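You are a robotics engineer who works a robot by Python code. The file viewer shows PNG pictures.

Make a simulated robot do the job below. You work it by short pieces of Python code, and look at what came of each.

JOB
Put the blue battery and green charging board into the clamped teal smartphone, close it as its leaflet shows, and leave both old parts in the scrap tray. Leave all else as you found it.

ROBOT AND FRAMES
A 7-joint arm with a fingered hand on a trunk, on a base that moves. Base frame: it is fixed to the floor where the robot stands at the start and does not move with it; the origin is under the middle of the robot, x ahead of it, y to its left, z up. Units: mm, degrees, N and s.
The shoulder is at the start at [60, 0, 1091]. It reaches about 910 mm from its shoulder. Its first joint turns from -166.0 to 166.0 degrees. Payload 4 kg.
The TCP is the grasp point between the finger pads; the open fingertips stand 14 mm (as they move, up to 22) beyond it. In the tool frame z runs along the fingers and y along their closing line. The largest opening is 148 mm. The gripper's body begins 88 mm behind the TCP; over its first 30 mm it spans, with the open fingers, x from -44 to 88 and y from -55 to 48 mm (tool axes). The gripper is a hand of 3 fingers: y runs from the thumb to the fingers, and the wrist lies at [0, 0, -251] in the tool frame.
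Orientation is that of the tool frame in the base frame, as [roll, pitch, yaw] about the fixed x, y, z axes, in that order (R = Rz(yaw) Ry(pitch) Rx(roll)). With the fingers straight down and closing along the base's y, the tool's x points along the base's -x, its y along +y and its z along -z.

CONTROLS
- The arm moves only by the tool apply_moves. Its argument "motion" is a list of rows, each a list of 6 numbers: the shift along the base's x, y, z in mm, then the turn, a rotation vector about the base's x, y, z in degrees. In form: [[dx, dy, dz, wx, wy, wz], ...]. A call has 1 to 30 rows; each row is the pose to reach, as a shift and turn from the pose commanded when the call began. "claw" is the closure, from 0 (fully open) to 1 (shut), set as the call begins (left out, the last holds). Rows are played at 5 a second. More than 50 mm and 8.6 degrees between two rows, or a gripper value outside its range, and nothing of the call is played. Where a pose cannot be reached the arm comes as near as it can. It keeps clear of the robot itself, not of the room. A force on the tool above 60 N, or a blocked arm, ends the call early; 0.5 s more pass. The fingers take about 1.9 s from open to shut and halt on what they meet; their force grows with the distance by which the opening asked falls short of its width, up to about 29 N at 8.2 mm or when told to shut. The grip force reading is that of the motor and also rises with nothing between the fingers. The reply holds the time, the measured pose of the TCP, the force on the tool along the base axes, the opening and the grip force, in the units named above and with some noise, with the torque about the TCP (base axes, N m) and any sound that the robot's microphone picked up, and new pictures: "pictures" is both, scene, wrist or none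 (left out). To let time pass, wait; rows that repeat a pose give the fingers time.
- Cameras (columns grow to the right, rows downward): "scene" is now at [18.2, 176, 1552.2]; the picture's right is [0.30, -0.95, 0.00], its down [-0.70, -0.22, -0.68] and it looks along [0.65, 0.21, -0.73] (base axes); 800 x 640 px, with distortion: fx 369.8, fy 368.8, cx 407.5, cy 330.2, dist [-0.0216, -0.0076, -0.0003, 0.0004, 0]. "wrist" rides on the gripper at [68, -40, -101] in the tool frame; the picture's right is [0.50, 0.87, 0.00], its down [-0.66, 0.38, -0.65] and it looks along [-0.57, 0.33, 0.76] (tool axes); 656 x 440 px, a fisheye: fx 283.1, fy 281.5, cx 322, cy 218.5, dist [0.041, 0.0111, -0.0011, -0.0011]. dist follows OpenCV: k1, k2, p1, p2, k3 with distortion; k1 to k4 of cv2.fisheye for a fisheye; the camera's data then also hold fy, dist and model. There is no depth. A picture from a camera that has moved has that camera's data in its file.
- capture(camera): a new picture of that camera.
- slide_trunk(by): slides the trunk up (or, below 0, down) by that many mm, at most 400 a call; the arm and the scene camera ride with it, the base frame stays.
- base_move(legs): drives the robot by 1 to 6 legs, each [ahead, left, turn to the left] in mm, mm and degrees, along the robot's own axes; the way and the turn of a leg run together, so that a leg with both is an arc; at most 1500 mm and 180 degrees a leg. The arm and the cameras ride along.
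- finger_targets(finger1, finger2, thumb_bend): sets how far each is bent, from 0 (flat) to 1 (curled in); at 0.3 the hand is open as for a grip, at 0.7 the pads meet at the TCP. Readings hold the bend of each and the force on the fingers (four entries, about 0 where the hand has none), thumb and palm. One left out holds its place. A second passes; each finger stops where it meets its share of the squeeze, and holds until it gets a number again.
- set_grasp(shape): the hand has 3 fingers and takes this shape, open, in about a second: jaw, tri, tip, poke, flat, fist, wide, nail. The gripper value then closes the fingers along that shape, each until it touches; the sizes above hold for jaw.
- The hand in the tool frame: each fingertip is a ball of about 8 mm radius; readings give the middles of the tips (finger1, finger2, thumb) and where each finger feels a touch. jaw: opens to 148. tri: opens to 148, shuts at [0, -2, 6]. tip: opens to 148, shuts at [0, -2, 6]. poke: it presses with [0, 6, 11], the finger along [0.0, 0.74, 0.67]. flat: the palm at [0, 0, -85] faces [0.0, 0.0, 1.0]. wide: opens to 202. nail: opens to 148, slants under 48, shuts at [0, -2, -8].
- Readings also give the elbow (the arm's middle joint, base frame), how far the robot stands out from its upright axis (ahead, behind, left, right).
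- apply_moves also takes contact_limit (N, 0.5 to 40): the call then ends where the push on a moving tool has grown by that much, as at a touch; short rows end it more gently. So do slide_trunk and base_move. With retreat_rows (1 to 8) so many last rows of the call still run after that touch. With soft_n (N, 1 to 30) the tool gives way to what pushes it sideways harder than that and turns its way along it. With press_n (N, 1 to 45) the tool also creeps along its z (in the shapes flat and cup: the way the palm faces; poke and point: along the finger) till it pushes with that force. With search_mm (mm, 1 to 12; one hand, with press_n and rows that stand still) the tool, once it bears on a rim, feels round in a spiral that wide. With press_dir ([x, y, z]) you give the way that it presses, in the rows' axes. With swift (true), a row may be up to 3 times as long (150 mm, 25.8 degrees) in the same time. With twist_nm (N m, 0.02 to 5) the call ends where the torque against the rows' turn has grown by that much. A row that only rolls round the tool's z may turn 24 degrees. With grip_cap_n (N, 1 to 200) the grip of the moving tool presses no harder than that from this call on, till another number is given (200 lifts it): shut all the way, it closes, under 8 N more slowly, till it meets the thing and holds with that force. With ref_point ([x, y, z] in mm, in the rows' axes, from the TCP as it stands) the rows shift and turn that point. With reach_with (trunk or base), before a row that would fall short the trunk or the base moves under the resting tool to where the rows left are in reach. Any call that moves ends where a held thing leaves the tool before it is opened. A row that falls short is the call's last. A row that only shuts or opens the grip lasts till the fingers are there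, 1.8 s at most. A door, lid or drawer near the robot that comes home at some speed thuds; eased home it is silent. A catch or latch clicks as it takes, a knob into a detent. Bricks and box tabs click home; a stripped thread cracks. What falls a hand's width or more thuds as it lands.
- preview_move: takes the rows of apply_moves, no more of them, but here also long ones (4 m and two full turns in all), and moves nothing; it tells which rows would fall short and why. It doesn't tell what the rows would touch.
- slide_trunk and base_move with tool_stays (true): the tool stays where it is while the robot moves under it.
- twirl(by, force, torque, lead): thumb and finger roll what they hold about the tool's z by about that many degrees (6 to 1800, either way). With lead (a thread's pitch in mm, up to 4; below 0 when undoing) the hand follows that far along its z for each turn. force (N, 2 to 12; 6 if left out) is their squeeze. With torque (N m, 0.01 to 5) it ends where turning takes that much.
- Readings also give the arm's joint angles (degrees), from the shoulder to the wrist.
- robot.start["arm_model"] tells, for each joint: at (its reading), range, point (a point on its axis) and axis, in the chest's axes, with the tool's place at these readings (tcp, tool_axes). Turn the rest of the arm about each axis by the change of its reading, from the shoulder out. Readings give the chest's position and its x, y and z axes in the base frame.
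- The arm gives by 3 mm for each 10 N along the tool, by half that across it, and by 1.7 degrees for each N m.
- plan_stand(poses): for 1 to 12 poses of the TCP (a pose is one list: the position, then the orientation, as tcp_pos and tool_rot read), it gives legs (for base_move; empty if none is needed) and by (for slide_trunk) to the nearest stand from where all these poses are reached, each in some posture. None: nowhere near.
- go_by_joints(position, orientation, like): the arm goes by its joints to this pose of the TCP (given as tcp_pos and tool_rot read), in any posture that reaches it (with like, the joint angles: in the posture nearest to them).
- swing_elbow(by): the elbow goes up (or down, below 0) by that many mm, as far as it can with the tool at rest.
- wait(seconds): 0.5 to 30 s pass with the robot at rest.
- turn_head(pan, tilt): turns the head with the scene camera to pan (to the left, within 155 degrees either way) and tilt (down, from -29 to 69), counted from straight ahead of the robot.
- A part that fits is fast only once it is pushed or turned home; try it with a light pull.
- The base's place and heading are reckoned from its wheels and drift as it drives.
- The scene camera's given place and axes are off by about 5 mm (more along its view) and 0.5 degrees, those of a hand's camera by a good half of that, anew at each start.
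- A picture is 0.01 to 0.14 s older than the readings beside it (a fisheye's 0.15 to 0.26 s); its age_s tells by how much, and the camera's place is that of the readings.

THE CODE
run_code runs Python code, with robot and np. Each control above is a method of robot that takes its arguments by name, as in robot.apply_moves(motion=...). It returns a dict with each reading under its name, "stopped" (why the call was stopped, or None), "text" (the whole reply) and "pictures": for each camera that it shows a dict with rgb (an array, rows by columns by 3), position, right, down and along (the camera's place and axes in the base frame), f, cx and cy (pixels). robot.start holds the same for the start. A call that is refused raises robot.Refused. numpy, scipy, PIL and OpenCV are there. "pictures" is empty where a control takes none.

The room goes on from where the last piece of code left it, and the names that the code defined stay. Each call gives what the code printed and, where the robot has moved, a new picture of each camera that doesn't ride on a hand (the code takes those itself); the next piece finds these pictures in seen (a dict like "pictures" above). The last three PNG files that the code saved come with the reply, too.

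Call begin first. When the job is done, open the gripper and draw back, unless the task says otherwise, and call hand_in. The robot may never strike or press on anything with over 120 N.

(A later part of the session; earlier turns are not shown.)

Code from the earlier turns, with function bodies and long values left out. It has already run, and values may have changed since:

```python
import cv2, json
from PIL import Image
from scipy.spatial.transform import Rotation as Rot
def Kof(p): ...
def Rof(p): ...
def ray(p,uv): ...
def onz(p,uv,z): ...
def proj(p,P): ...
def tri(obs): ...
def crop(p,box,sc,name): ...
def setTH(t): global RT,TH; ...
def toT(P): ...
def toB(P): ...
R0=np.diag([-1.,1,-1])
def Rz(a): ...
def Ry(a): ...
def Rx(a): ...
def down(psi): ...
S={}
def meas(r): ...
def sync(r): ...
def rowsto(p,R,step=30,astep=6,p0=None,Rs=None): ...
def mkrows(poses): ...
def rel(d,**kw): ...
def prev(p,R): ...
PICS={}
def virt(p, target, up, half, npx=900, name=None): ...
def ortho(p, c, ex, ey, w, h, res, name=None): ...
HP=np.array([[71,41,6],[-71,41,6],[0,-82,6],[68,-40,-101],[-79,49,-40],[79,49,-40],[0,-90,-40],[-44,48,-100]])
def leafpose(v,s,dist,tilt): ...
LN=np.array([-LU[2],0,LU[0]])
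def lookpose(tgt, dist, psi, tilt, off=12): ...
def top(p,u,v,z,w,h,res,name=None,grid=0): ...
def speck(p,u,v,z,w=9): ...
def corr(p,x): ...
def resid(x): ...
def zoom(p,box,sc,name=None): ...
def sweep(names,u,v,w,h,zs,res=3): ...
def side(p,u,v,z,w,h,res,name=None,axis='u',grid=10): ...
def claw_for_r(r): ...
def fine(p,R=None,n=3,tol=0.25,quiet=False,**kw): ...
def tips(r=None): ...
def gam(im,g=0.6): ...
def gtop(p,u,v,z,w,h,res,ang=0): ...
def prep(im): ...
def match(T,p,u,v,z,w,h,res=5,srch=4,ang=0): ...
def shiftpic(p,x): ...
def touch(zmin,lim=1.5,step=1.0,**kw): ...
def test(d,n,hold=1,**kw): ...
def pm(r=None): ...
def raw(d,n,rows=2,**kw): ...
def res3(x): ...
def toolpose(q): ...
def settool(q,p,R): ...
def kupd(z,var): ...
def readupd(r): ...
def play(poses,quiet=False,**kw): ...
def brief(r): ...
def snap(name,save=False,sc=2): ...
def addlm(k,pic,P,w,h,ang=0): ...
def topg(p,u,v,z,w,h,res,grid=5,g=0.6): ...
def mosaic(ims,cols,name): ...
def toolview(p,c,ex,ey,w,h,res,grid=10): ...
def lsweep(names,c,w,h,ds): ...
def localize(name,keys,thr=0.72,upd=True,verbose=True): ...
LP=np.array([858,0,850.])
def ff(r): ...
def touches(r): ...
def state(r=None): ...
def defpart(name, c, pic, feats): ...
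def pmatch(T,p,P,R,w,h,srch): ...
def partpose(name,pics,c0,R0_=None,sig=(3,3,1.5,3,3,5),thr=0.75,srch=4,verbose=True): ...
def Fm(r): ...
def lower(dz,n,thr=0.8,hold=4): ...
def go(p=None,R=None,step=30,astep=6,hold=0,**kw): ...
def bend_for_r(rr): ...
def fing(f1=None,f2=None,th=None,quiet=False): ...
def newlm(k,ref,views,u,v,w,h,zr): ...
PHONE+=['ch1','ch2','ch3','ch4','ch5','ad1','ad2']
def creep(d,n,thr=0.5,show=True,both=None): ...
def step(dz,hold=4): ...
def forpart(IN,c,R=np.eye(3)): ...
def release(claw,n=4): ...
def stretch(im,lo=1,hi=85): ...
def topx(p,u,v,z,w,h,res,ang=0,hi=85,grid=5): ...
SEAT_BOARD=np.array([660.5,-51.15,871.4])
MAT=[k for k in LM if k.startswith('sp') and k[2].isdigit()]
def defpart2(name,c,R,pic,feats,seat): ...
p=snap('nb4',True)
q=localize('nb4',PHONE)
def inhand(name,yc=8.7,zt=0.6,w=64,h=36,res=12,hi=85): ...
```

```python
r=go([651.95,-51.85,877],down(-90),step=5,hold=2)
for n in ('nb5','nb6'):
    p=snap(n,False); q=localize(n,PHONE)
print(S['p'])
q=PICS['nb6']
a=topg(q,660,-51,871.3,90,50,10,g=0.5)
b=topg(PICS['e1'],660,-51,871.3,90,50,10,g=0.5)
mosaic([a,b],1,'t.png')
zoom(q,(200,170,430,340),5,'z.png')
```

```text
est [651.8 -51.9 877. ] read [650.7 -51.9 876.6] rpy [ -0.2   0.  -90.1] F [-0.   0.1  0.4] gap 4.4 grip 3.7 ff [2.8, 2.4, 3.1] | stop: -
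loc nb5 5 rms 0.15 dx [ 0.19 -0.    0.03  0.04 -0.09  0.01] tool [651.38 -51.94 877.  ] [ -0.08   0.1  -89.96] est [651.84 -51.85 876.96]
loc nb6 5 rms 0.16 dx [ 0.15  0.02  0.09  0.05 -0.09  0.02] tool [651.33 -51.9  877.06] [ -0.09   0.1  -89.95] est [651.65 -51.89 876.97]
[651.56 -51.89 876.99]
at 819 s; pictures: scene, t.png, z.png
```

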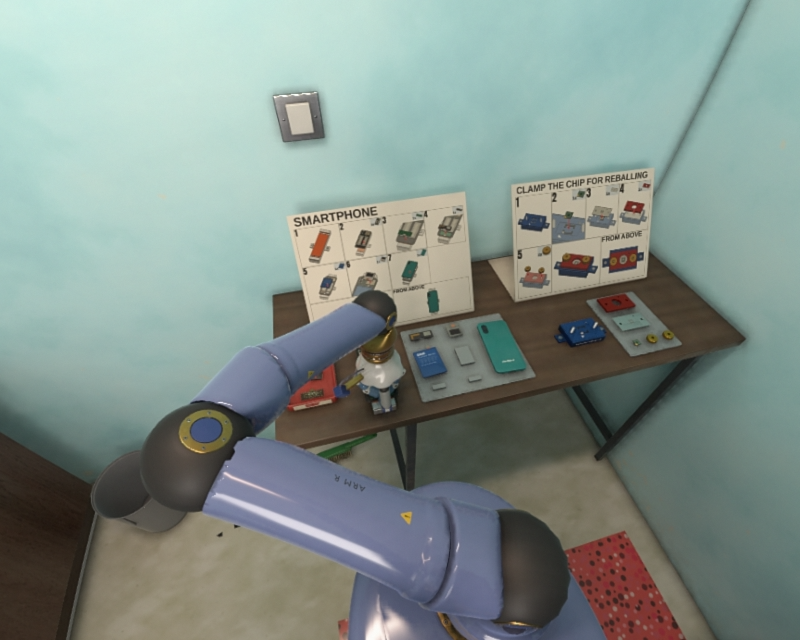

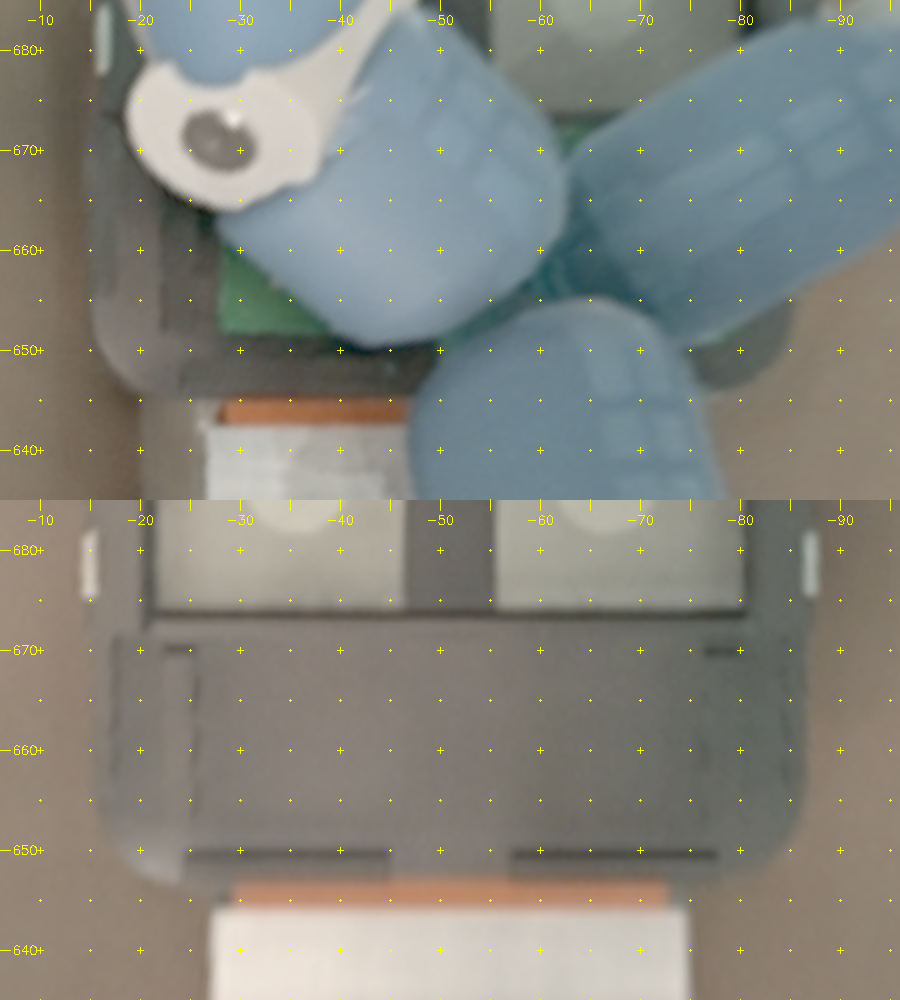

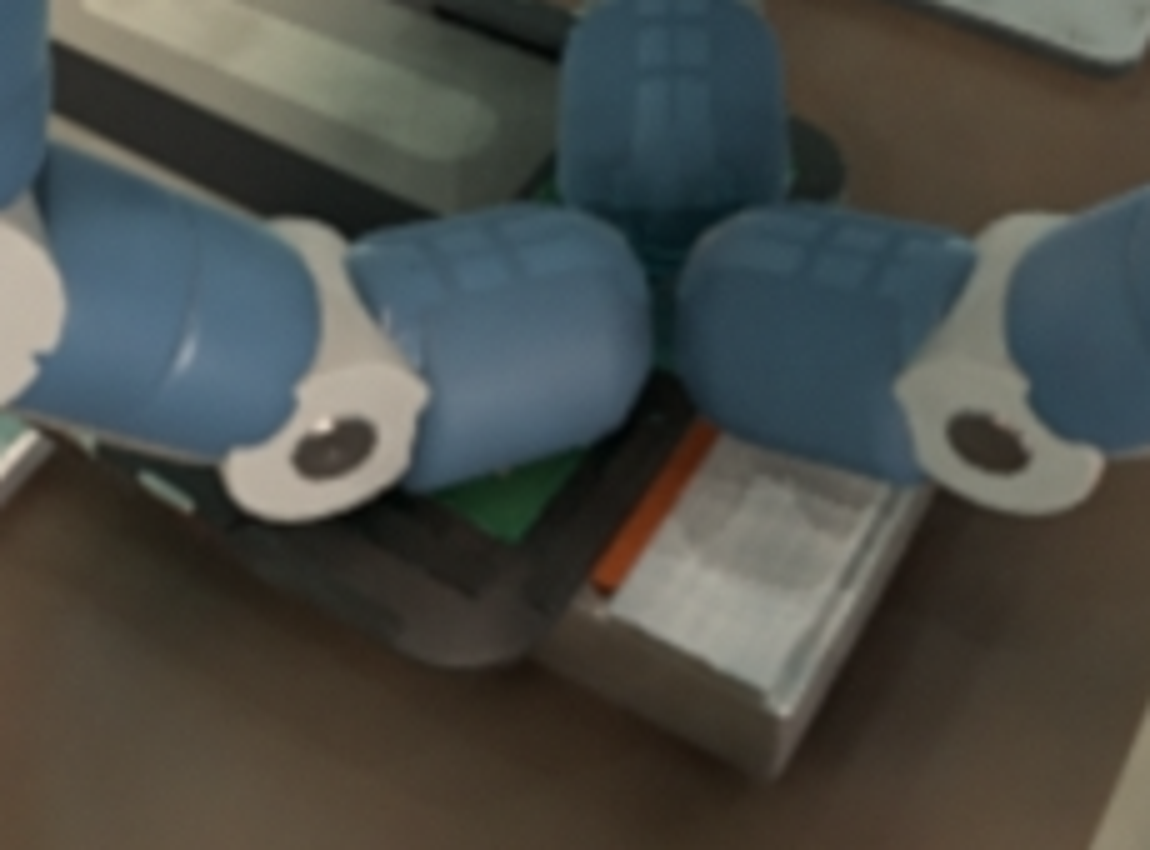

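```python
r=go([651.95,-51.85,874],down(-90),step=5,hold=2)
for i in range(6):
    r,h,st=step(-0.5)
    if Fm(r)[2]>1.2 or h: break
p=snap('nb7',False); q=localize('nb7',PHONE)
q=PICS['nb7']
a=topg(q,660,-51,871.3,90,50,10,g=0.5)
mosaic([a,b],1,'t.png')
```

```text
est [652.  -51.9 874. ] read [652.6 -52.  873.9] rpy [  0.4  -0.1 -90.1] F [-0.  -0.2 -0.2] gap 4.4 grip 4.1 ff [2.8, 2.3, 3.0] | stop: -
[651.97 -51.86 873.49] [2.8 2.3 3. ] g 4.3 F [-0.2 -0.   0. ] [[654.3, -46.9, 874.6], [653.7, -55.6, 874.4], [647.2, -53.3, 874.6]] [-8.5 -7.8 -8.5] [] 
[651.97 -51.86 872.99] [2.9 2.3 3. ] g 4.1 F [-0.1  0.3 -0.2] [[653.6, -47.4, 874.1], [654.1, -56.1, 873.7], [647.0, -53.6, 874.4]] [-8.5 -7.8 -8.5] [] 
[652.   -51.84 872.56] [2.8 2.3 3. ] g 4.1 F [-0.2  0.1 -0.5] [[654.3, -46.6, 873.3], [653.5, -56.5, 874.2], [647.9, -53.7, 873.6]] [-8.5 -7.8 -8.5] [] 
[652.07 -51.77 872.1 ] [2.6 3.1 3.4] g 3.5 F [ 0.3 -0.5  0.2] [[653.8, -46.7, 872.9], [653.6, -55.3, 873.6], [646.6, -51.6, 872.6]] [-8.5 -7.8 -8.5] ['heard: snap'] 
loc nb7 4 rms 0.16 dx [ 0.88 -0.06  0.8  -0.01 -0.08  0.05] tool [652.3  -51.93 872.27] [  0.34  -0.23 -89.97] est [652.07 -51.77 872.1 ]
at 824 s; pictures: scene, t.png
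```

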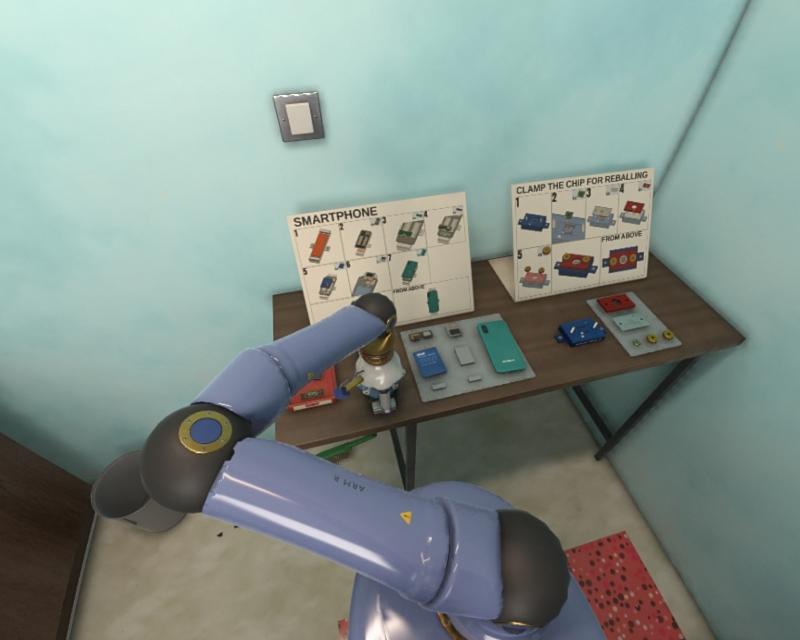

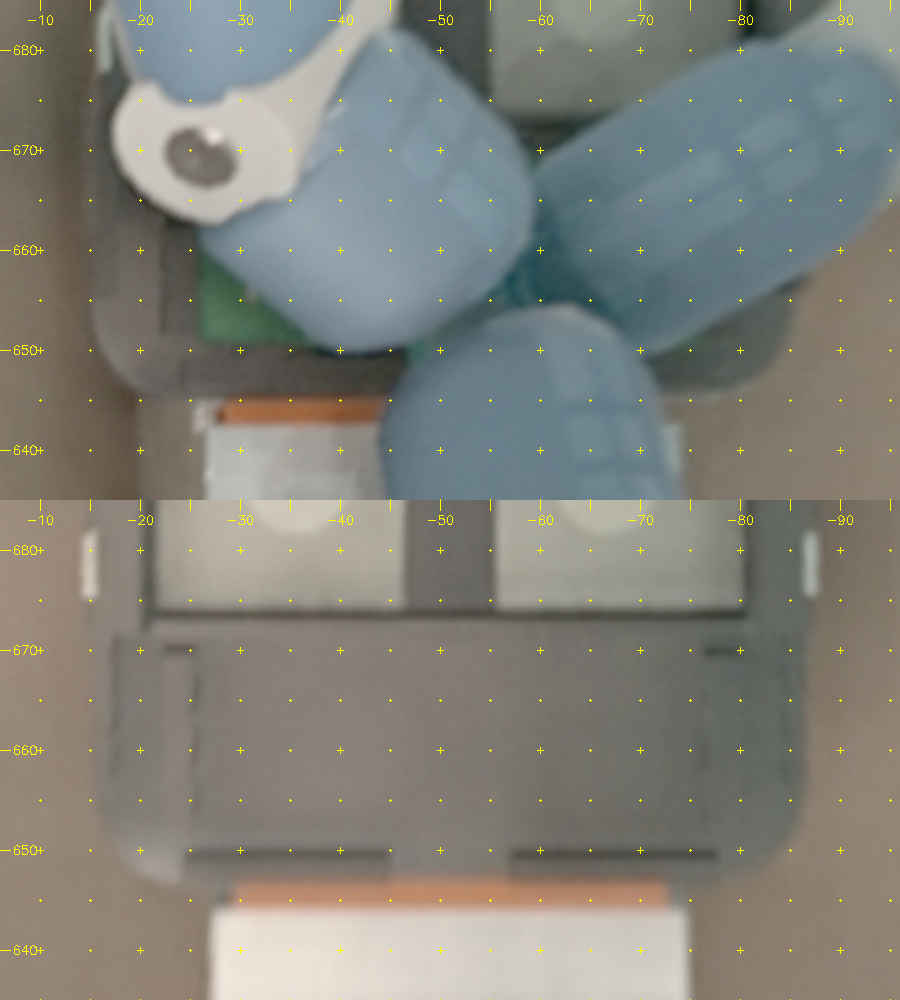

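```python
z0=S['p'][2]
for dz in (-0.5,-0.5,0.5,0.5,0.4):
    r,h,st=step(dz)
    if 'pop' in str(h): break
r,h,st=step(z0+0.1-S['p'][2])
r=release(claw_for_r(16))
r=rel([0,0,15],step=5)
r=go(claw=claw_for_r(32),hold=4)
r=rel([0,0,15],step=8)
p=snap('nb8',True); q=localize('nb8',PHONE)
res=partpose('board',PICS['nb8'],SEAT_BOARD)
Image.fromarray(topg(PICS['nb8'],660,-51,871.3,90,50,10,g=0.6)).save('t.png')
```

```text
[652.13 -51.82 871.64] [2.8 3.5 3.4] g 4.3 F [-0.2 -1.2  0.3] [[653.6, -46.6, 873.1], [654.6, -55.8, 873.1], [647.4, -52.4, 873.0]] [-8.5 -7.8 -8.5] [] 
[652.13 -51.82 871.14] [3.5 4.4 4.4] g 4.4 F [-0.5 -0.7  3.1] [[654.0, -46.5, 872.6], [654.0, -55.3, 872.5], [647.3, -51.0, 871.9]] [-8.5 -7.8 -8.5] [] 
[652.13 -51.82 871.64] [3.4 3.9 3.9] g 4.5 F [-0.2 -1.1  0.8] [[654.7, -47.1, 872.2], [654.0, -56.3, 872.5], [647.5, -50.2, 872.8]] [-8.5 -7.8 -8.5] [] 
[652.13 -51.82 872.14] [3.2 3.9 3.9] g 4.1 F [ 0.3 -0.1  0.8] [[653.9, -46.7, 873.2], [654.2, -55.6, 873.3], [647.4, -50.7, 873.1]] [-8.5 -7.8 -8.5] [] 
[652.13 -51.82 872.54] [2.6 3.3 3.1] g 4.5 F [-0.3 -0.4 -1.7] [[654.3, -46.7, 874.1], [654.2, -56.2, 873.2], [646.8, -50.4, 873.8]] [-8.5 -7.8 -8.5] [] 
[652.13 -51.82 872.24] [2.5 3.2 3.2] g 3.8 F [-0.3 -0.8 -2. ] [[654.1, -45.9, 873.5], [654.4, -55.6, 873.0], [646.5, -50.8, 873.5]] [-8.5 -7.8 -8.5] [] 
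est [652.1 -51.8 872.2] read [653.5 -50.6 873.2] rpy [  0.4  -0.1 -90.1] F [ 0.1 -0.2 -0.2] gap 15.0 grip 0.1 ff [0.1, 0.1, 0.0] | stop: -
 tips [[660.5, -38.1, 881.0], [660.3, -66.1, 881.0], [635.9, -51.7, 880.6]] 
 touch None tool tips [[13.7, 8.4, -8.8], [-14.3, 8.2, -8.7], [0.1, -16.2, -8.4]]
est [652.1 -51.7 887.3] read [651.6 -50.5 888.6] rpy [  0.4   0.  -90. ] F [-0.5  1.4  0.4] gap 15.0 grip 0.0 ff [0.0, 0.0, 0.1] | stop: -
est [652.1 -51.7 887.3] read [651.6 -50.6 888.4] rpy [  0.4  -0.1 -90.1] F [ 0.1 -0.2  0. ] gap 48.6 grip 0.0 ff [0.0, 0.0, 0.1] | stop: -
est [652.  -51.7 902.3] read [651.4 -50.7 902.1] rpy [  0.4   0.  -90. ] F [ 0.3  0.2 -0.2] gap 48.6 grip 0.2 ff [0.1, 0.0, 0.0] | stop: -
loc nb8 12 rms 0.32 dx [-0.05  1.37 -0.79 -0.   -0.06 -0.11] tool [651.47 -51.53 902.36] [  0.39  -0.1  -90.11] est [652.05 -51.67 902.32]
board [0, 1, 2, 3, 4, 5, 6, 7] rms 0.05 c [660.84 -51.63 870.43] rpy [-0.5   0.53 -0.13] sd [0.35 0.44 0.9  0.85 1.21 0.36] | to seat [ 0.34 -0.48 -0.97]
at 835 s; pictures: scene, nb8.png, t.png
```

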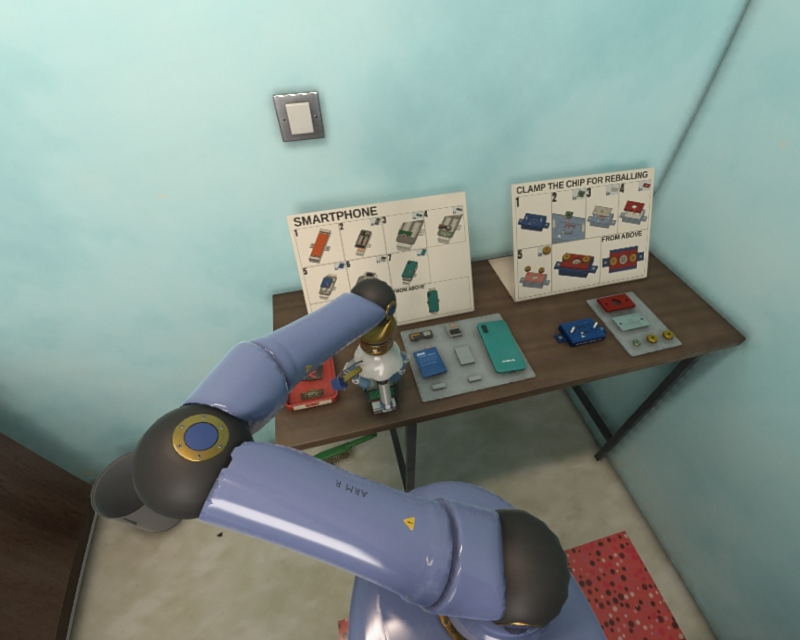

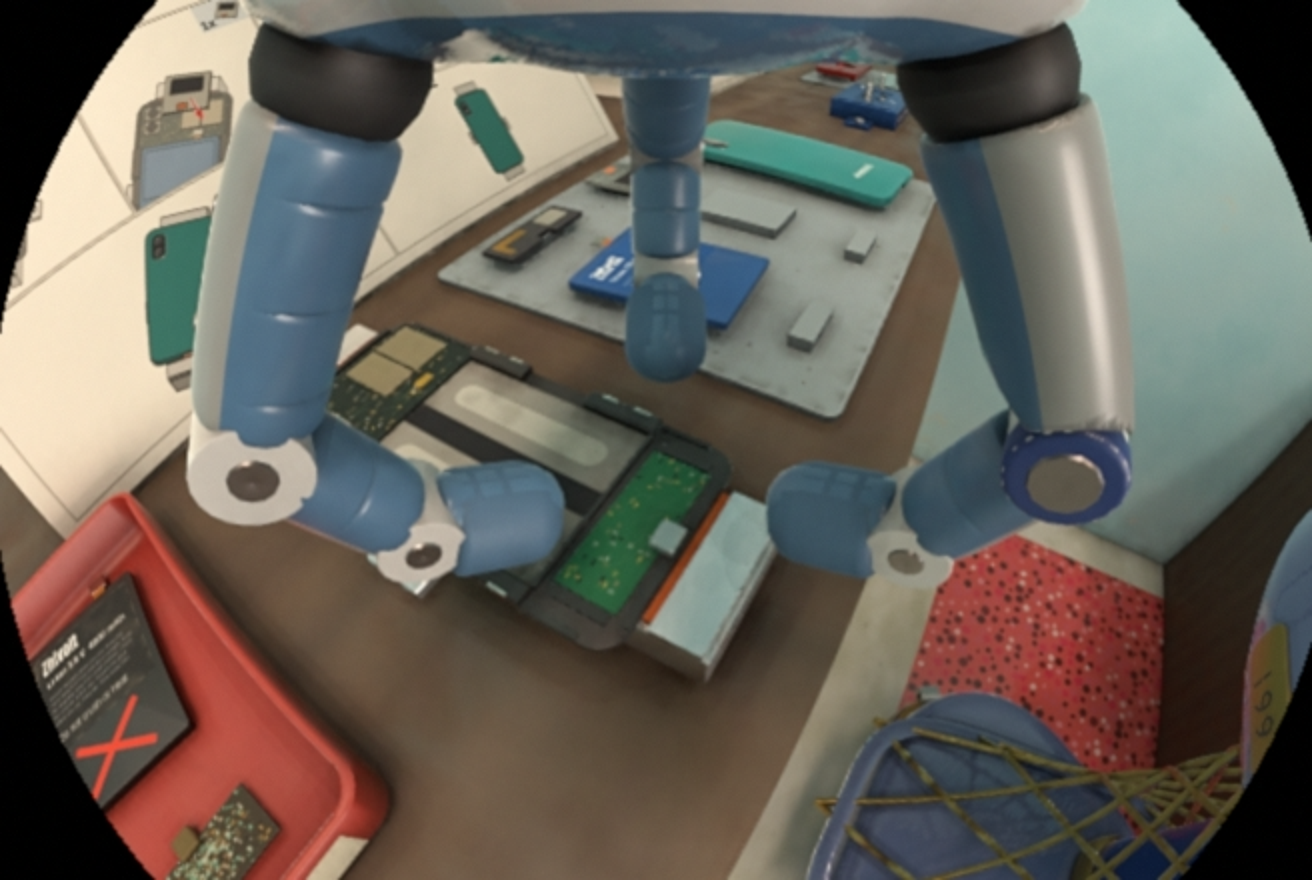

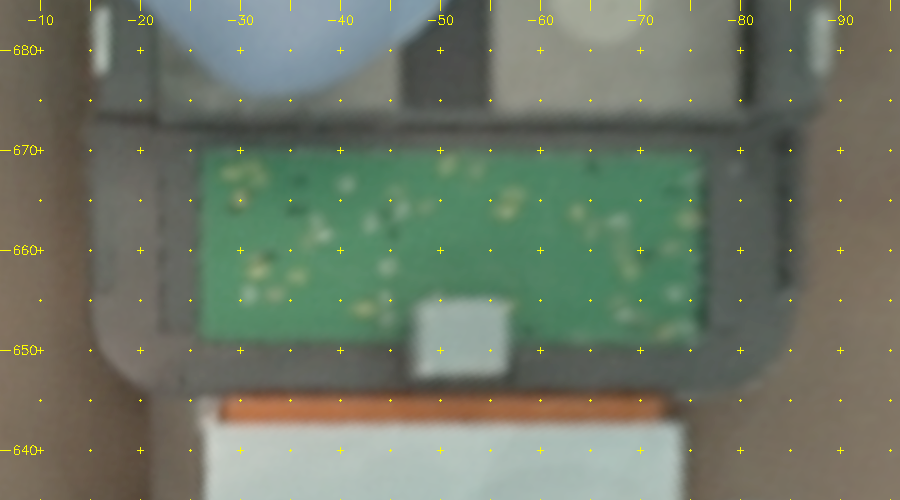

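```python
for n in ['c3','sp_rest','sh_rest','b0','b1','b2']:
    e=PICS[n].get('est')
    if e: print(n,e[0],Rot.from_matrix(e[1]@R0.T).as_euler('xyz',degrees=True))
print(HP.shape,LP,LN)
r=go([690,-100,930],down(-180),step=20,astep=7)
r=go([780,-179.8,900],down(-270),step=20,astep=7,hold=2)
print(r['joint angles'])
p=snap('k0',True); q=localize('k0',MAT,thr=0.65)
res=partpose('spk',PICS['k0'],(803.3,-179.8,862.5))
```

```text
c3 [680.44 -52.53 899.93] [  0.   0. -30.]
sp_rest [ 797.89 -182.2   874.48] [-9.66  0.67 90.85]
sh_rest [ 802.72 -263.87  870.28] [  0.   0. -90.]
b0 [744.68 -52.35 900.49] [   0.    0. -120.]
b1 [745.1  -51.66 899.29] [  0.   0. 150.]
b2 [739.26 -51.69 900.18] [  0.   0. -30.]
(8, 3) [858.   0. 850.] [-0.9   0.    0.44]
est [689.9 -99.8 930.5] read [689.8 -99.6 930.9] rpy [  -0.3    0.1 -179.8] F [0.5 0.1 0.2] gap 48.6 grip 0.1 ff [0.1, 0.0, 0.0] | stop: -
est [ 780.1 -180.   899.9] read [ 780.1 -180.1  899.9] rpy [-0.2  0.2 89.8] F [ 0.6 -0.4  0. ] gap 48.6 grip 0.1 ff [0.1, 0.0, 0.1] | stop: -
[-38.9, 81.5, -90.8, 92.4, 81.5, 90.2, 127.7]
loc k0 5 rms 0.14 dx [ 0.44 -0.44 -0.27 -0.02 -0.01 -0.2 ] tool [ 779.23 -180.14  900.12] [-0.23  0.16 89.75] est [ 780.07 -179.99  899.93]
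spk [1, 4, 5, 6, 7] rms 0.1 c [ 804.37 -180.22  863.49] rpy [ 0.95 -0.3   0.2 ] sd [0.1  0.38 0.78 1.23 1.63 0.28] | to seat [ 143.62 -129.02  -11.51]
at 842 s; pictures: scene, k0.png
```

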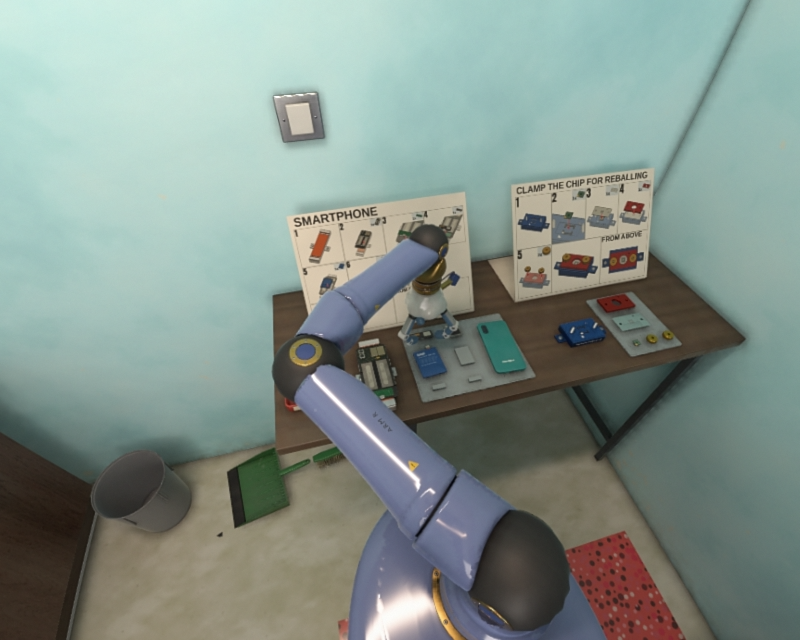

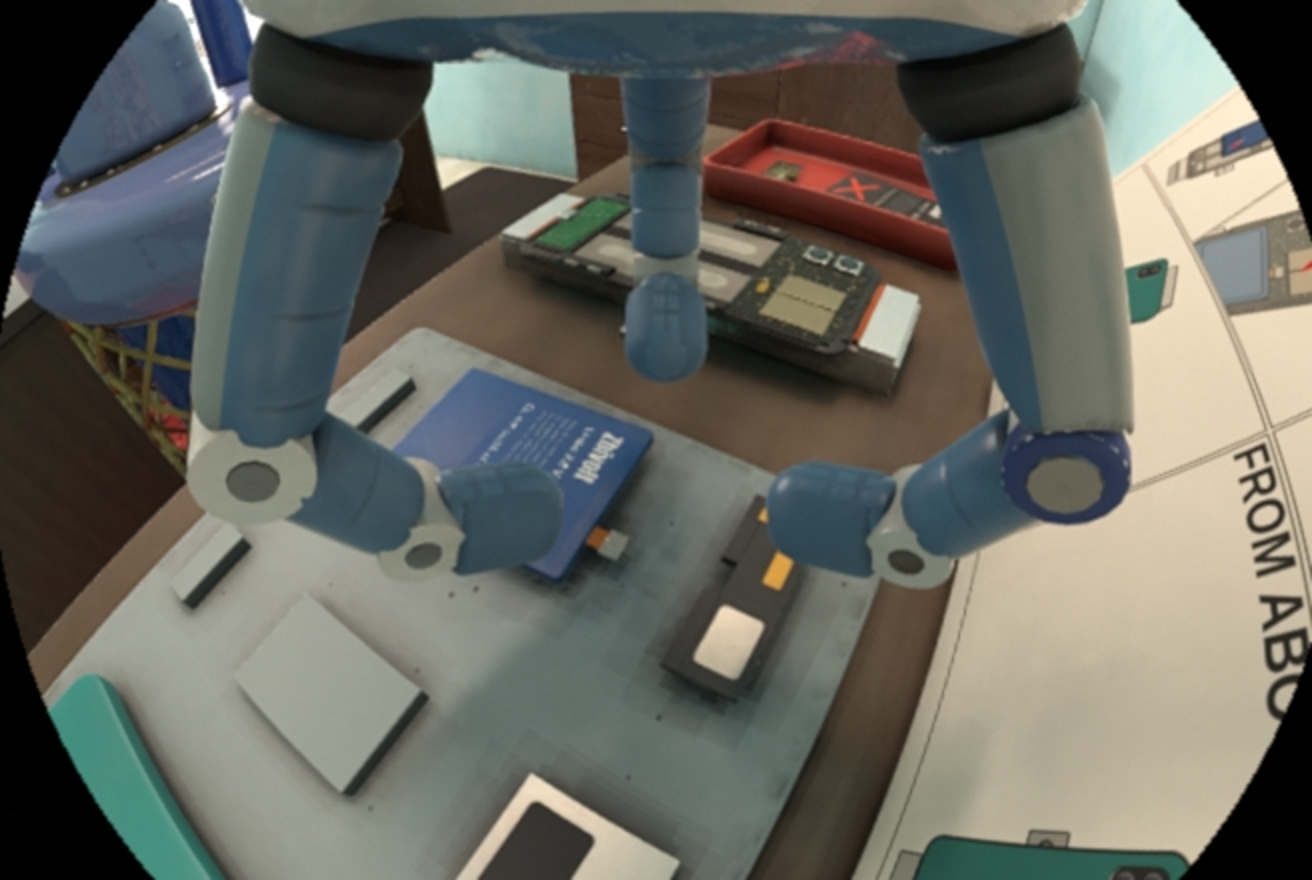

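```python
r=go([797,-179.8,895],down(-210),step=20,astep=7,hold=2)
p=snap('k1',False); q=localize('k1',MAT,thr=0.65)
res=partpose('spk',PICS['k1'],(804,-180,863))
r=go([797,-179.8,880],down(-270),step=20,astep=7,hold=2)
p=snap('k2',True); q=localize('k2',MAT,thr=0.65)
res=partpose('spk',PICS['k2'],(804,-180,863))
res=partpose('spk',[PICS[n] for n in ('k0','k1','k2')],(804,-180,863))
SPK0=res
mosaic([topg(PICS[n],804,-180,res[0][2],80,40,10,g=0.7) for n in ('k0','k1','k2')],1,'t.png')
```

```text
est [ 797.9 -179.5  894.8] read [ 799.6 -179.   894.6] rpy [  0.1  -0.1 150.2] F [-0.3 -0.3  0.1] gap 48.6 grip 0.0 ff [0.0, 0.0, 0.0] | stop: -
loc k1 5 rms 0.21 dx [-0.23 -0.04 -0.35  0.05  0.05  0.02] tool [ 797.56 -180.19  894.46] [  0.11  -0.16 150.08] est [ 797.94 -179.51  894.85]
spk [0, 1, 2, 3, 4, 5, 6, 7] rms 0.04 c [ 804.36 -180.31  863.85] rpy [-0.2   0.15  0.94] sd [0.14 0.04 0.25 0.6  0.81 0.32] | to seat [ 143.61 -129.11  -11.15]
est [ 796.9 -178.9  880. ] read [ 796.8 -177.4  880.1] rpy [-0.3 -0.1 89.9] F [-0.3  0.2 -0. ] gap 48.6 grip 0.0 ff [0.0, 0.1, 0.0] | stop: -
localize: too few 1
spk [0, 1, 2, 3, 4, 5, 6, 7] rms 0.15 c [ 803.32 -180.2   863.32] rpy [ 0.27 -0.45  0.63] sd [0.15 0.32 0.59 0.53 0.81 0.16] | to seat [ 142.57 -129.    -11.68]
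spk [1, 4, 5, 6, 7, 0, 1, 2, 3, 4, 5, 6, 7, 0, 1, 2, 3, 4, 5, 6, 7] rms 0.61 c [ 803.92 -180.3   863.51] rpy [0.01 0.93 1.17] sd [0.11 0.05 0.17 0.4  1.14 0.25] | to seat [ 143.17 -129.1   -11.49]
at 848 s; pictures: scene, k2.png, t.png
```

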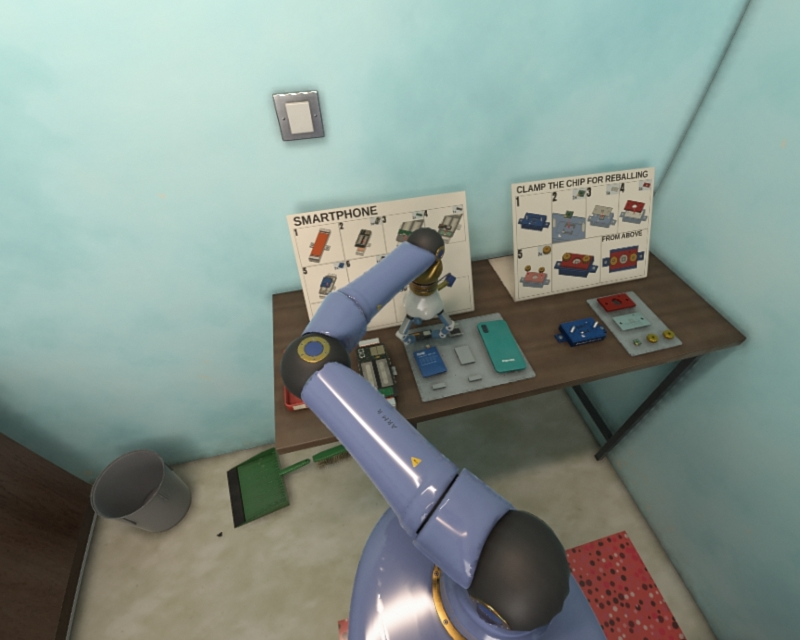

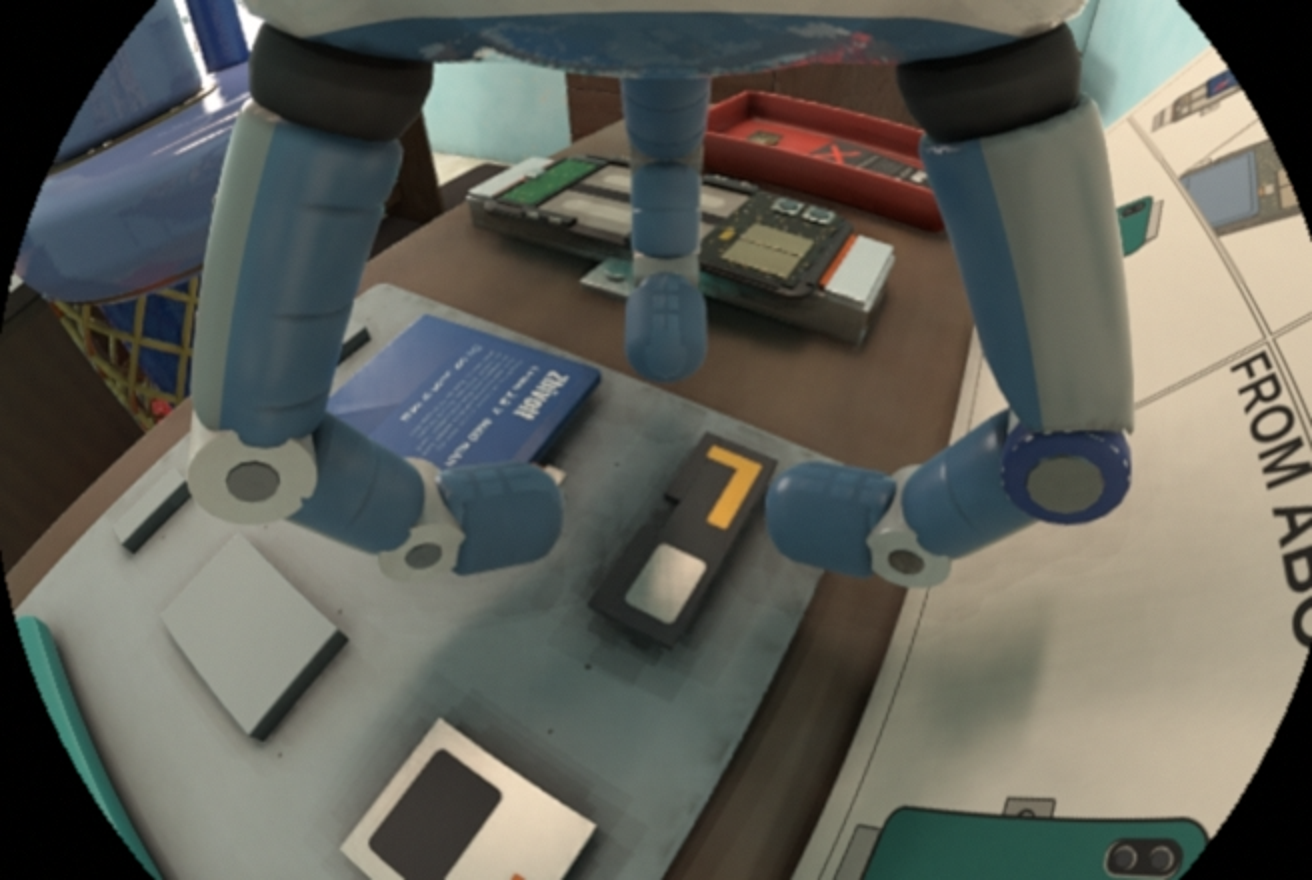

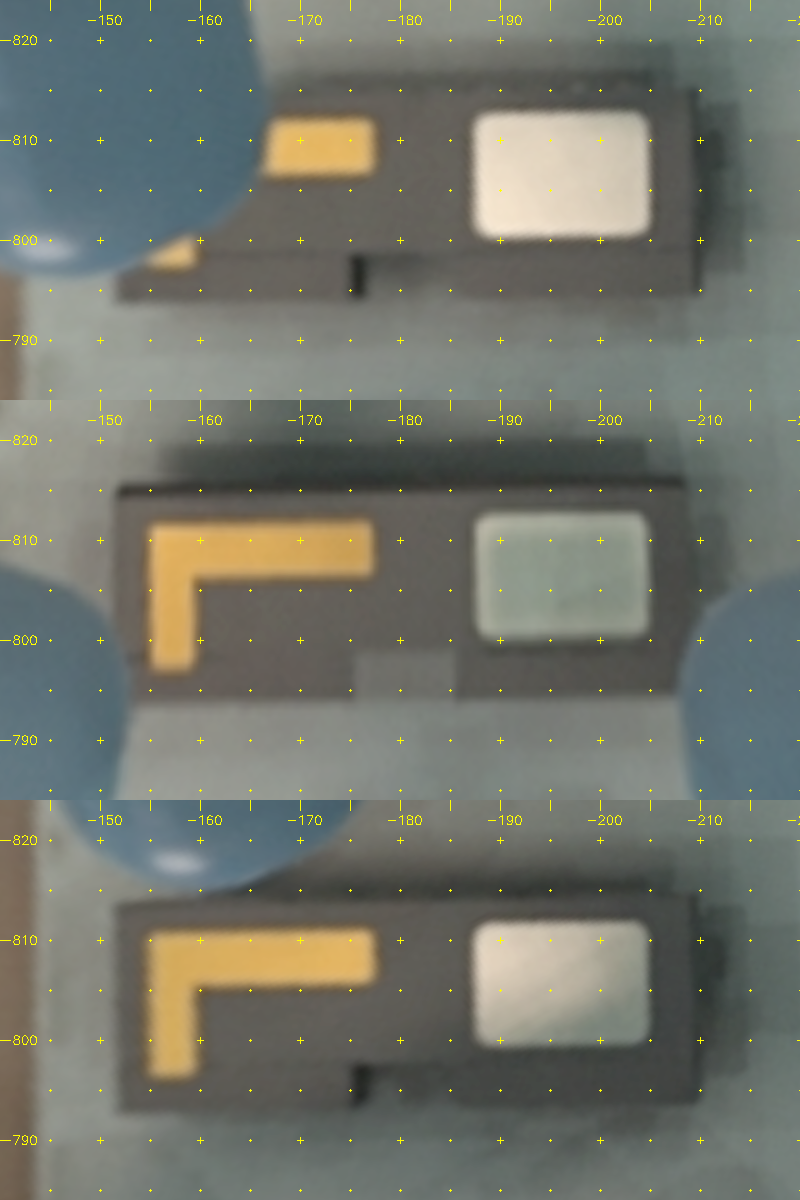

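```python
def reloc(part,name,c,R,sig=(3,3,0.6,0.5,0.5,3),w=0.8):
    q=PICS[name]; res=partpose(part,q,c,R,sig=sig)
    if res is None: return None
    tp,tR=toolpose(q); t=tp+(np.array(c)-res[0])
    print(' tool by part',t.round(2),'est',S['p'].round(2))
    S['p']=S['p']*(1-w)+w*t
    return t
SPK0=(np.array([804.36,-180.3,863.6]),Rz(0.8))
reloc('spk','k2',*SPK0)
r=go(claw=claw_for_r(26.5),hold=3)
tgt=SPK0[0]+Rz(0.8)@np.array([-6.5,0,0])
r=go([tgt[0],tgt[1],867],down(-269.2),step=5,hold=2)
p=snap('k3',False); reloc('spk','k3',*SPK0)
r=go([tgt[0],tgt[1],864],step=3,hold=1)
r=lower(0.95,3,thr=0.6)
p=snap('k4',True); reloc('spk','k4',*SPK0)
state()
```

```text
spk [0, 1, 2, 3, 4, 5, 6, 7] rms 0.16 c [ 803.37 -180.31  863.53] rpy [ 0.07 -0.14  0.68] sd [0.1  0.2  0.37 0.32 0.45 0.13] | to seat [ 142.62 -129.11  -11.47]
 tool by part [ 796.15 -178.41  880.01] est [ 796.92 -178.94  880.04]
est [ 796.3 -178.5  880. ] read [ 796.7 -177.4  880.2] rpy [-0.3 -0.  90.1] F [ 0. -0. -0.] gap 37.5 grip 0.1 ff [0.1, 0.0, 0.1] | stop: -
est [ 798.4 -180.3  867. ] read [ 799.8 -180.1  867. ] rpy [-0.3  0.  91.1] F [ 0.5  0.  -0.1] gap 37.5 grip 0.1 ff [0.0, 0.0, 0.0] | stop: -
spk [0, 1, 2, 3, 4, 5, 6, 7] rms 0.17 c [ 804.18 -180.16  863.02] rpy [ 0.2  -0.22  0.58] sd [0.12 0.24 0.39 0.34 0.45 0.14] | to seat [ 143.43 -128.96  -11.98]
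 tool by part [ 798.14 -180.55  867.18] est [ 798.38 -180.3   867.  ]
est [ 798.  -180.5  864.1] read [ 798.6 -181.   864.5] rpy [-0.3  0.  91.1] F [-0.2  0.1 -0.2] gap 37.5 grip 0.1 ff [0.0, 0.0, 0.0] | stop: -
[ 798.23 -180.39  862.97] [0. 0. 0.] [-0.2 -0.1 -0.1] [] 
[ 798.36 -180.54  861.98] [0.1 0.  0. ] [-0.1  0.1  0.2] [] 
[ 798.41 -180.55  861.1 ] [0. 0. 0.] [-0.2  0.2 -0.1] [] 
spk [0, 1, 2, 3, 4, 5, 6, 7] rms 0.18 c [ 803.51 -179.78  862.94] rpy [ 0.28 -0.18  0.57] sd [0.13 0.27 0.39 0.34 0.42 0.15] | to seat [ 142.76 -128.58  -12.06]
 tool by part [ 798.3  -181.54  861.43] est [ 798.41 -180.55  861.1 ]
 tips [[785.8, -204.1, 869.9], [783.6, -158.9, 869.4], [823.8, -181.3, 870.2]] 
 touch None tool tips [[22.6, 12.8, -8.5], [-22.6, 14.4, -8.0], [0.3, -25.5, -8.8]]
at 855 s; pictures: scene, k4.png
```

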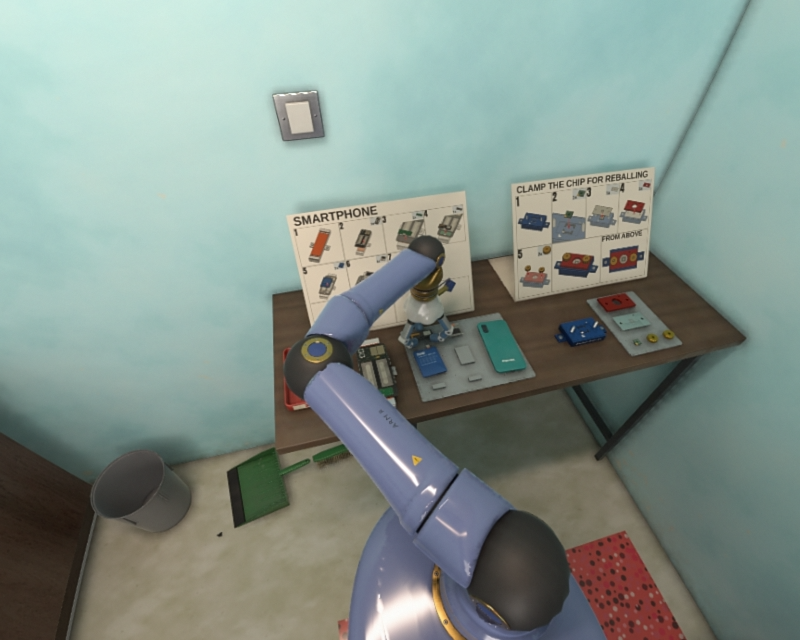

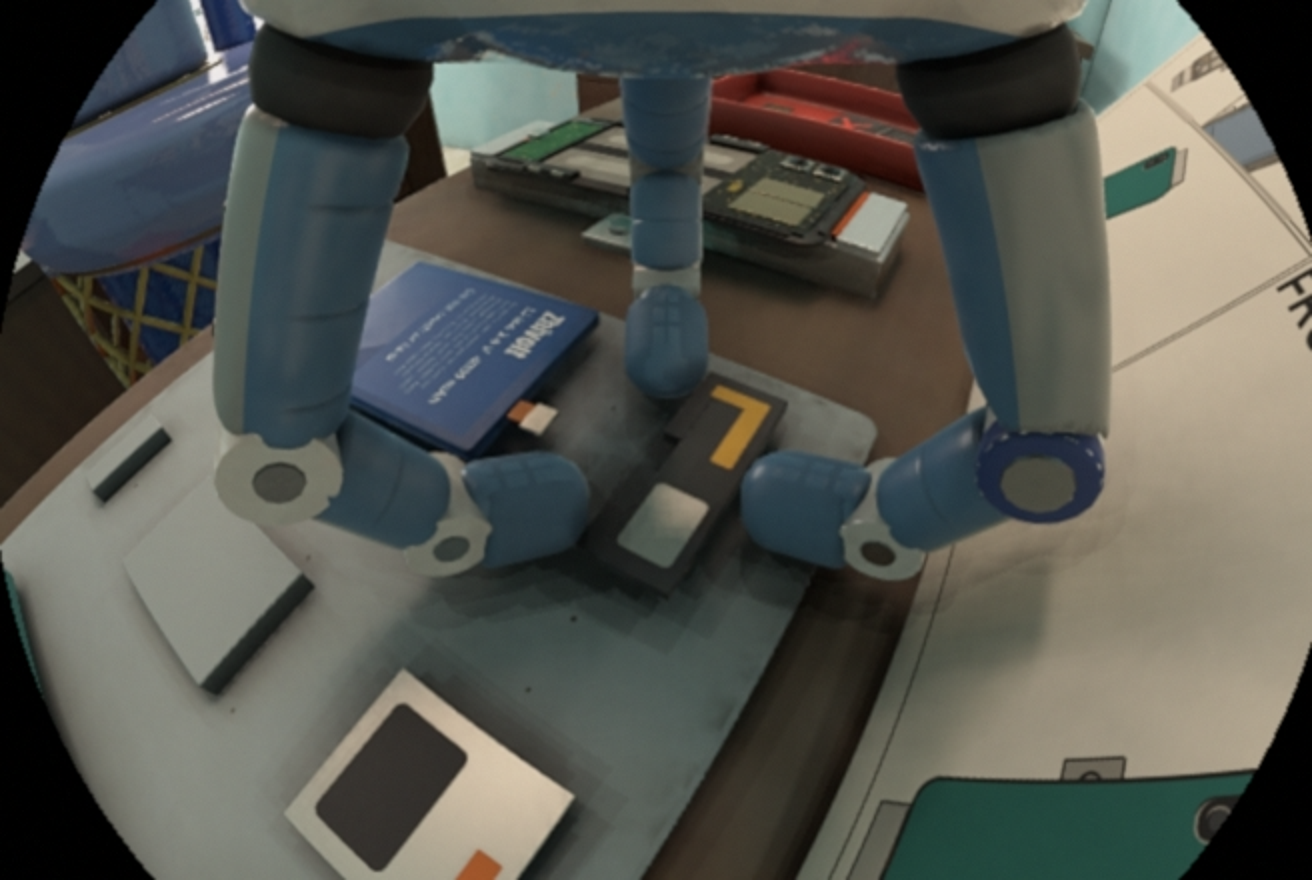

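```python
r=go([798.1,-180.4,861.2],hold=1)
r=go(claw=0.92,grip_cap_n=3,hold=10); state(r)
r=robot.wait(seconds=1); S['r']=r; brief(r); state(r)
p=snap('k5',True)
res=partpose('spk',p,*SPK0)
tp,tR=toolpose(p); print(tp, tR.T@(res[0]-tp))
```

```text
est [ 798.1 -180.2  861.1] read [ 798.1 -178.6  860.1] rpy [-0.3  0.1 91.1] F [-1.4  0.7 -0.3] gap 37.5 grip 0.1 ff [0.0, 0.0, 0.0] | stop: -
est [ 798.1 -180.2  861.1] read [ 797.6 -180.2  862.4] rpy [-0.3  0.  91.1] F [ 0.4 -0.1  1.7] gap 24.3 grip 2.8 ff [2.4, 3.0, 4.9] | stop: -
 tips [[788.1, -196.6, 870.6], [787.9, -164.4, 870.1], [819.8, -179.8, 868.7]] 
 touch [[793.9, -192.8, 861.4], [794.6, -165.2, 865.7], [815.4, -180.7, 862.2]] tool tips [[16.3, 10.2, -9.5], [-15.9, 9.9, -9.0], [-0.1, -21.7, -7.6]]
est [ 798.1 -180.2  861.1] read [ 797.7 -180.3  862.4] rpy [-0.3  0.  91.1] F [ 0.1 -0.   2.2] gap 24.3 grip 2.9 ff [2.4, 3.0, 5.0] | stop: -
 tips [[788.1, -196.6, 870.6], [787.9, -164.4, 870.1], [819.8, -179.8, 868.7]] 
 touch [[794.1, -193.4, 862.0], [795.1, -164.9, 865.2], [814.5, -181.2, 862.4]] tool tips [[16.3, 10.2, -9.5], [-15.9, 9.9, -9.0], [-0.1, -21.7, -7.6]]
spk [0, 2, 3, 4, 5, 6, 7] rms 0.13 c [ 803.94 -179.81  864.3 ] rpy [0.86 7.48 0.87] sd [0.15 0.29 0.47 0.45 0.75 0.13] | to seat [ 143.19 -128.61  -10.7 ]
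[ 796.96 -179.54  862.32] [ 0.4  -6.99 -1.93]
at 860 s; pictures: scene, k5.png
```

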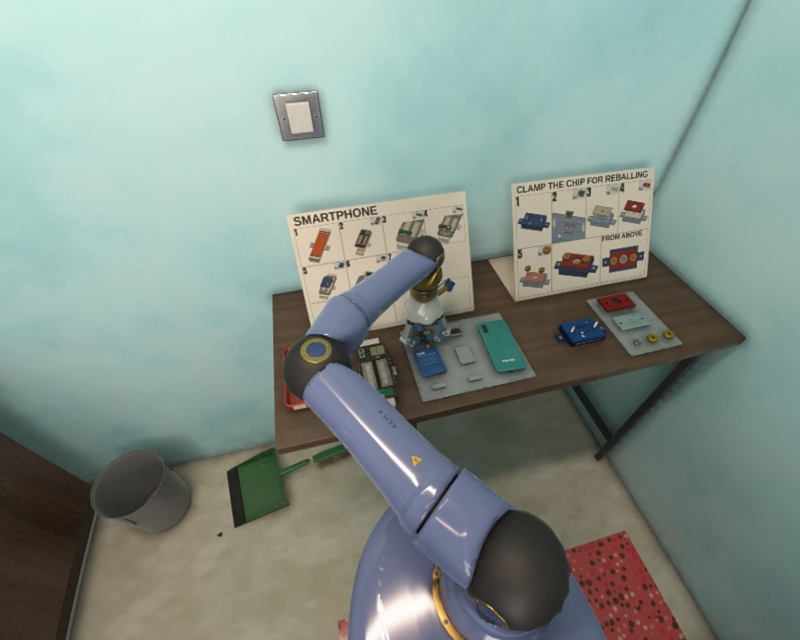

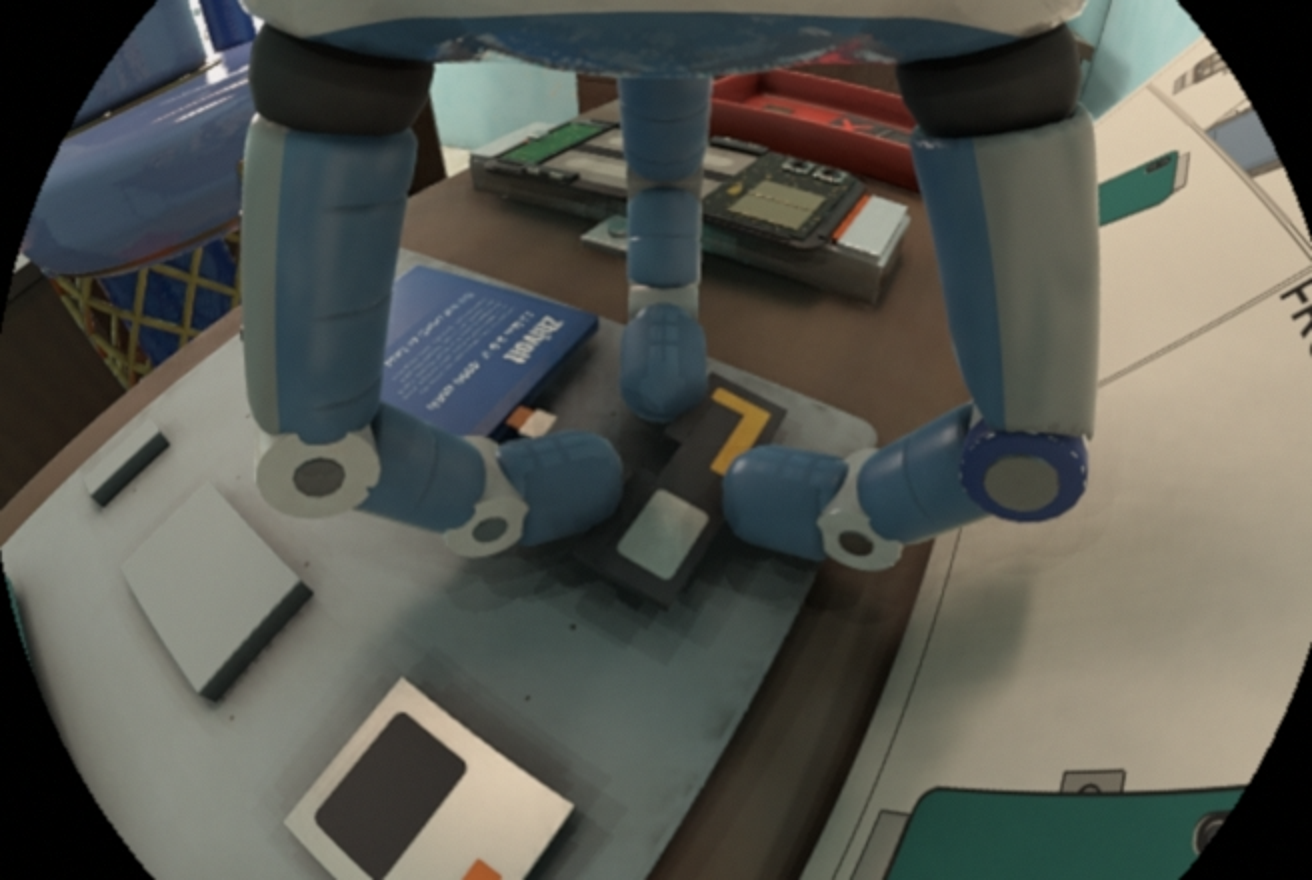

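```python
for dz in (1,1.5,2.5,6):
    r,h,st=step(dz)
def inh(part,names,IN=None,c0=None,R0_=None,sig=(3,3,3,8,8,8),srch=4):
    # measure part pose in the tool frame from several pictures, all re-based on one tool pose
    ps=[settool(PICS[n],S['p'],S['R']) for n in names]
    if IN is not None: c0=S['p']+S['R']@IN[0]; R0_=S['R']@IN[1]
    res=partpose(part,ps,c0,R0_,sig=sig,srch=srch)
    if res is None: return None
    I=(S['R'].T@(res[0]-S['p']),S['R'].T@res[1])
    print('  in hand',I[0].round(2))
    return I
IN=(tR.T@(res[0]-tp),tR.T@res[1])
snap('k6',True); snap('k7')
IN=inh('spk',['k6','k7'],IN)
```

```text
[ 798.06 -180.18  862.13] [2.3 2.9 4.4] g 3.1 F [-0.4 -0.1  1.3] [[794.7, -193.0, 862.7], [794.5, -164.4, 866.2], [815.9, -181.1, 862.9]] [-9.5 -9.  -6.5] [] 
[ 798.08 -180.04  863.65] [1.4 2.5 3.4] g 3.0 F [-0.2  0.3 -0.3] [[794.4, -194.1, 864.0], [794.5, -165.3, 866.8], [814.8, -181.3, 863.2]] [-9.5 -8.3 -6.8] [] 
[ 798.08 -179.96  866.07] [1.5 2.5 3.4] g 2.9 F [-0.2  0.2 -0. ] [[794.4, -193.9, 867.4], [794.2, -165.3, 869.3], [815.2, -180.6, 866.2]] [-9.5 -8.3 -6.8] [] 
[ 798.07 -179.94  872.1 ] [1.3 2.5 3.4] g 3.0 F [ 0.  -0.  -0.1] [[794.6, -193.8, 872.8], [795.0, -165.0, 874.7], [815.0, -180.8, 872.4]] [-9.5 -8.3 -6.8] [] 
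spk [0, 2, 3, 4, 5, 6, 7, 0, 2, 3, 4, 5, 6, 7] rms 0.14 c [ 805.12 -180.28  873.7 ] rpy [0.33 8.87 0.66] sd [0.11 0.22 0.35 0.34 0.55 0.11] | to seat [ 144.37 -129.08   -1.3 ]
  in hand [ 0.44 -7.05 -1.6 ]
at 865 s; pictures: scene, k6.png
```

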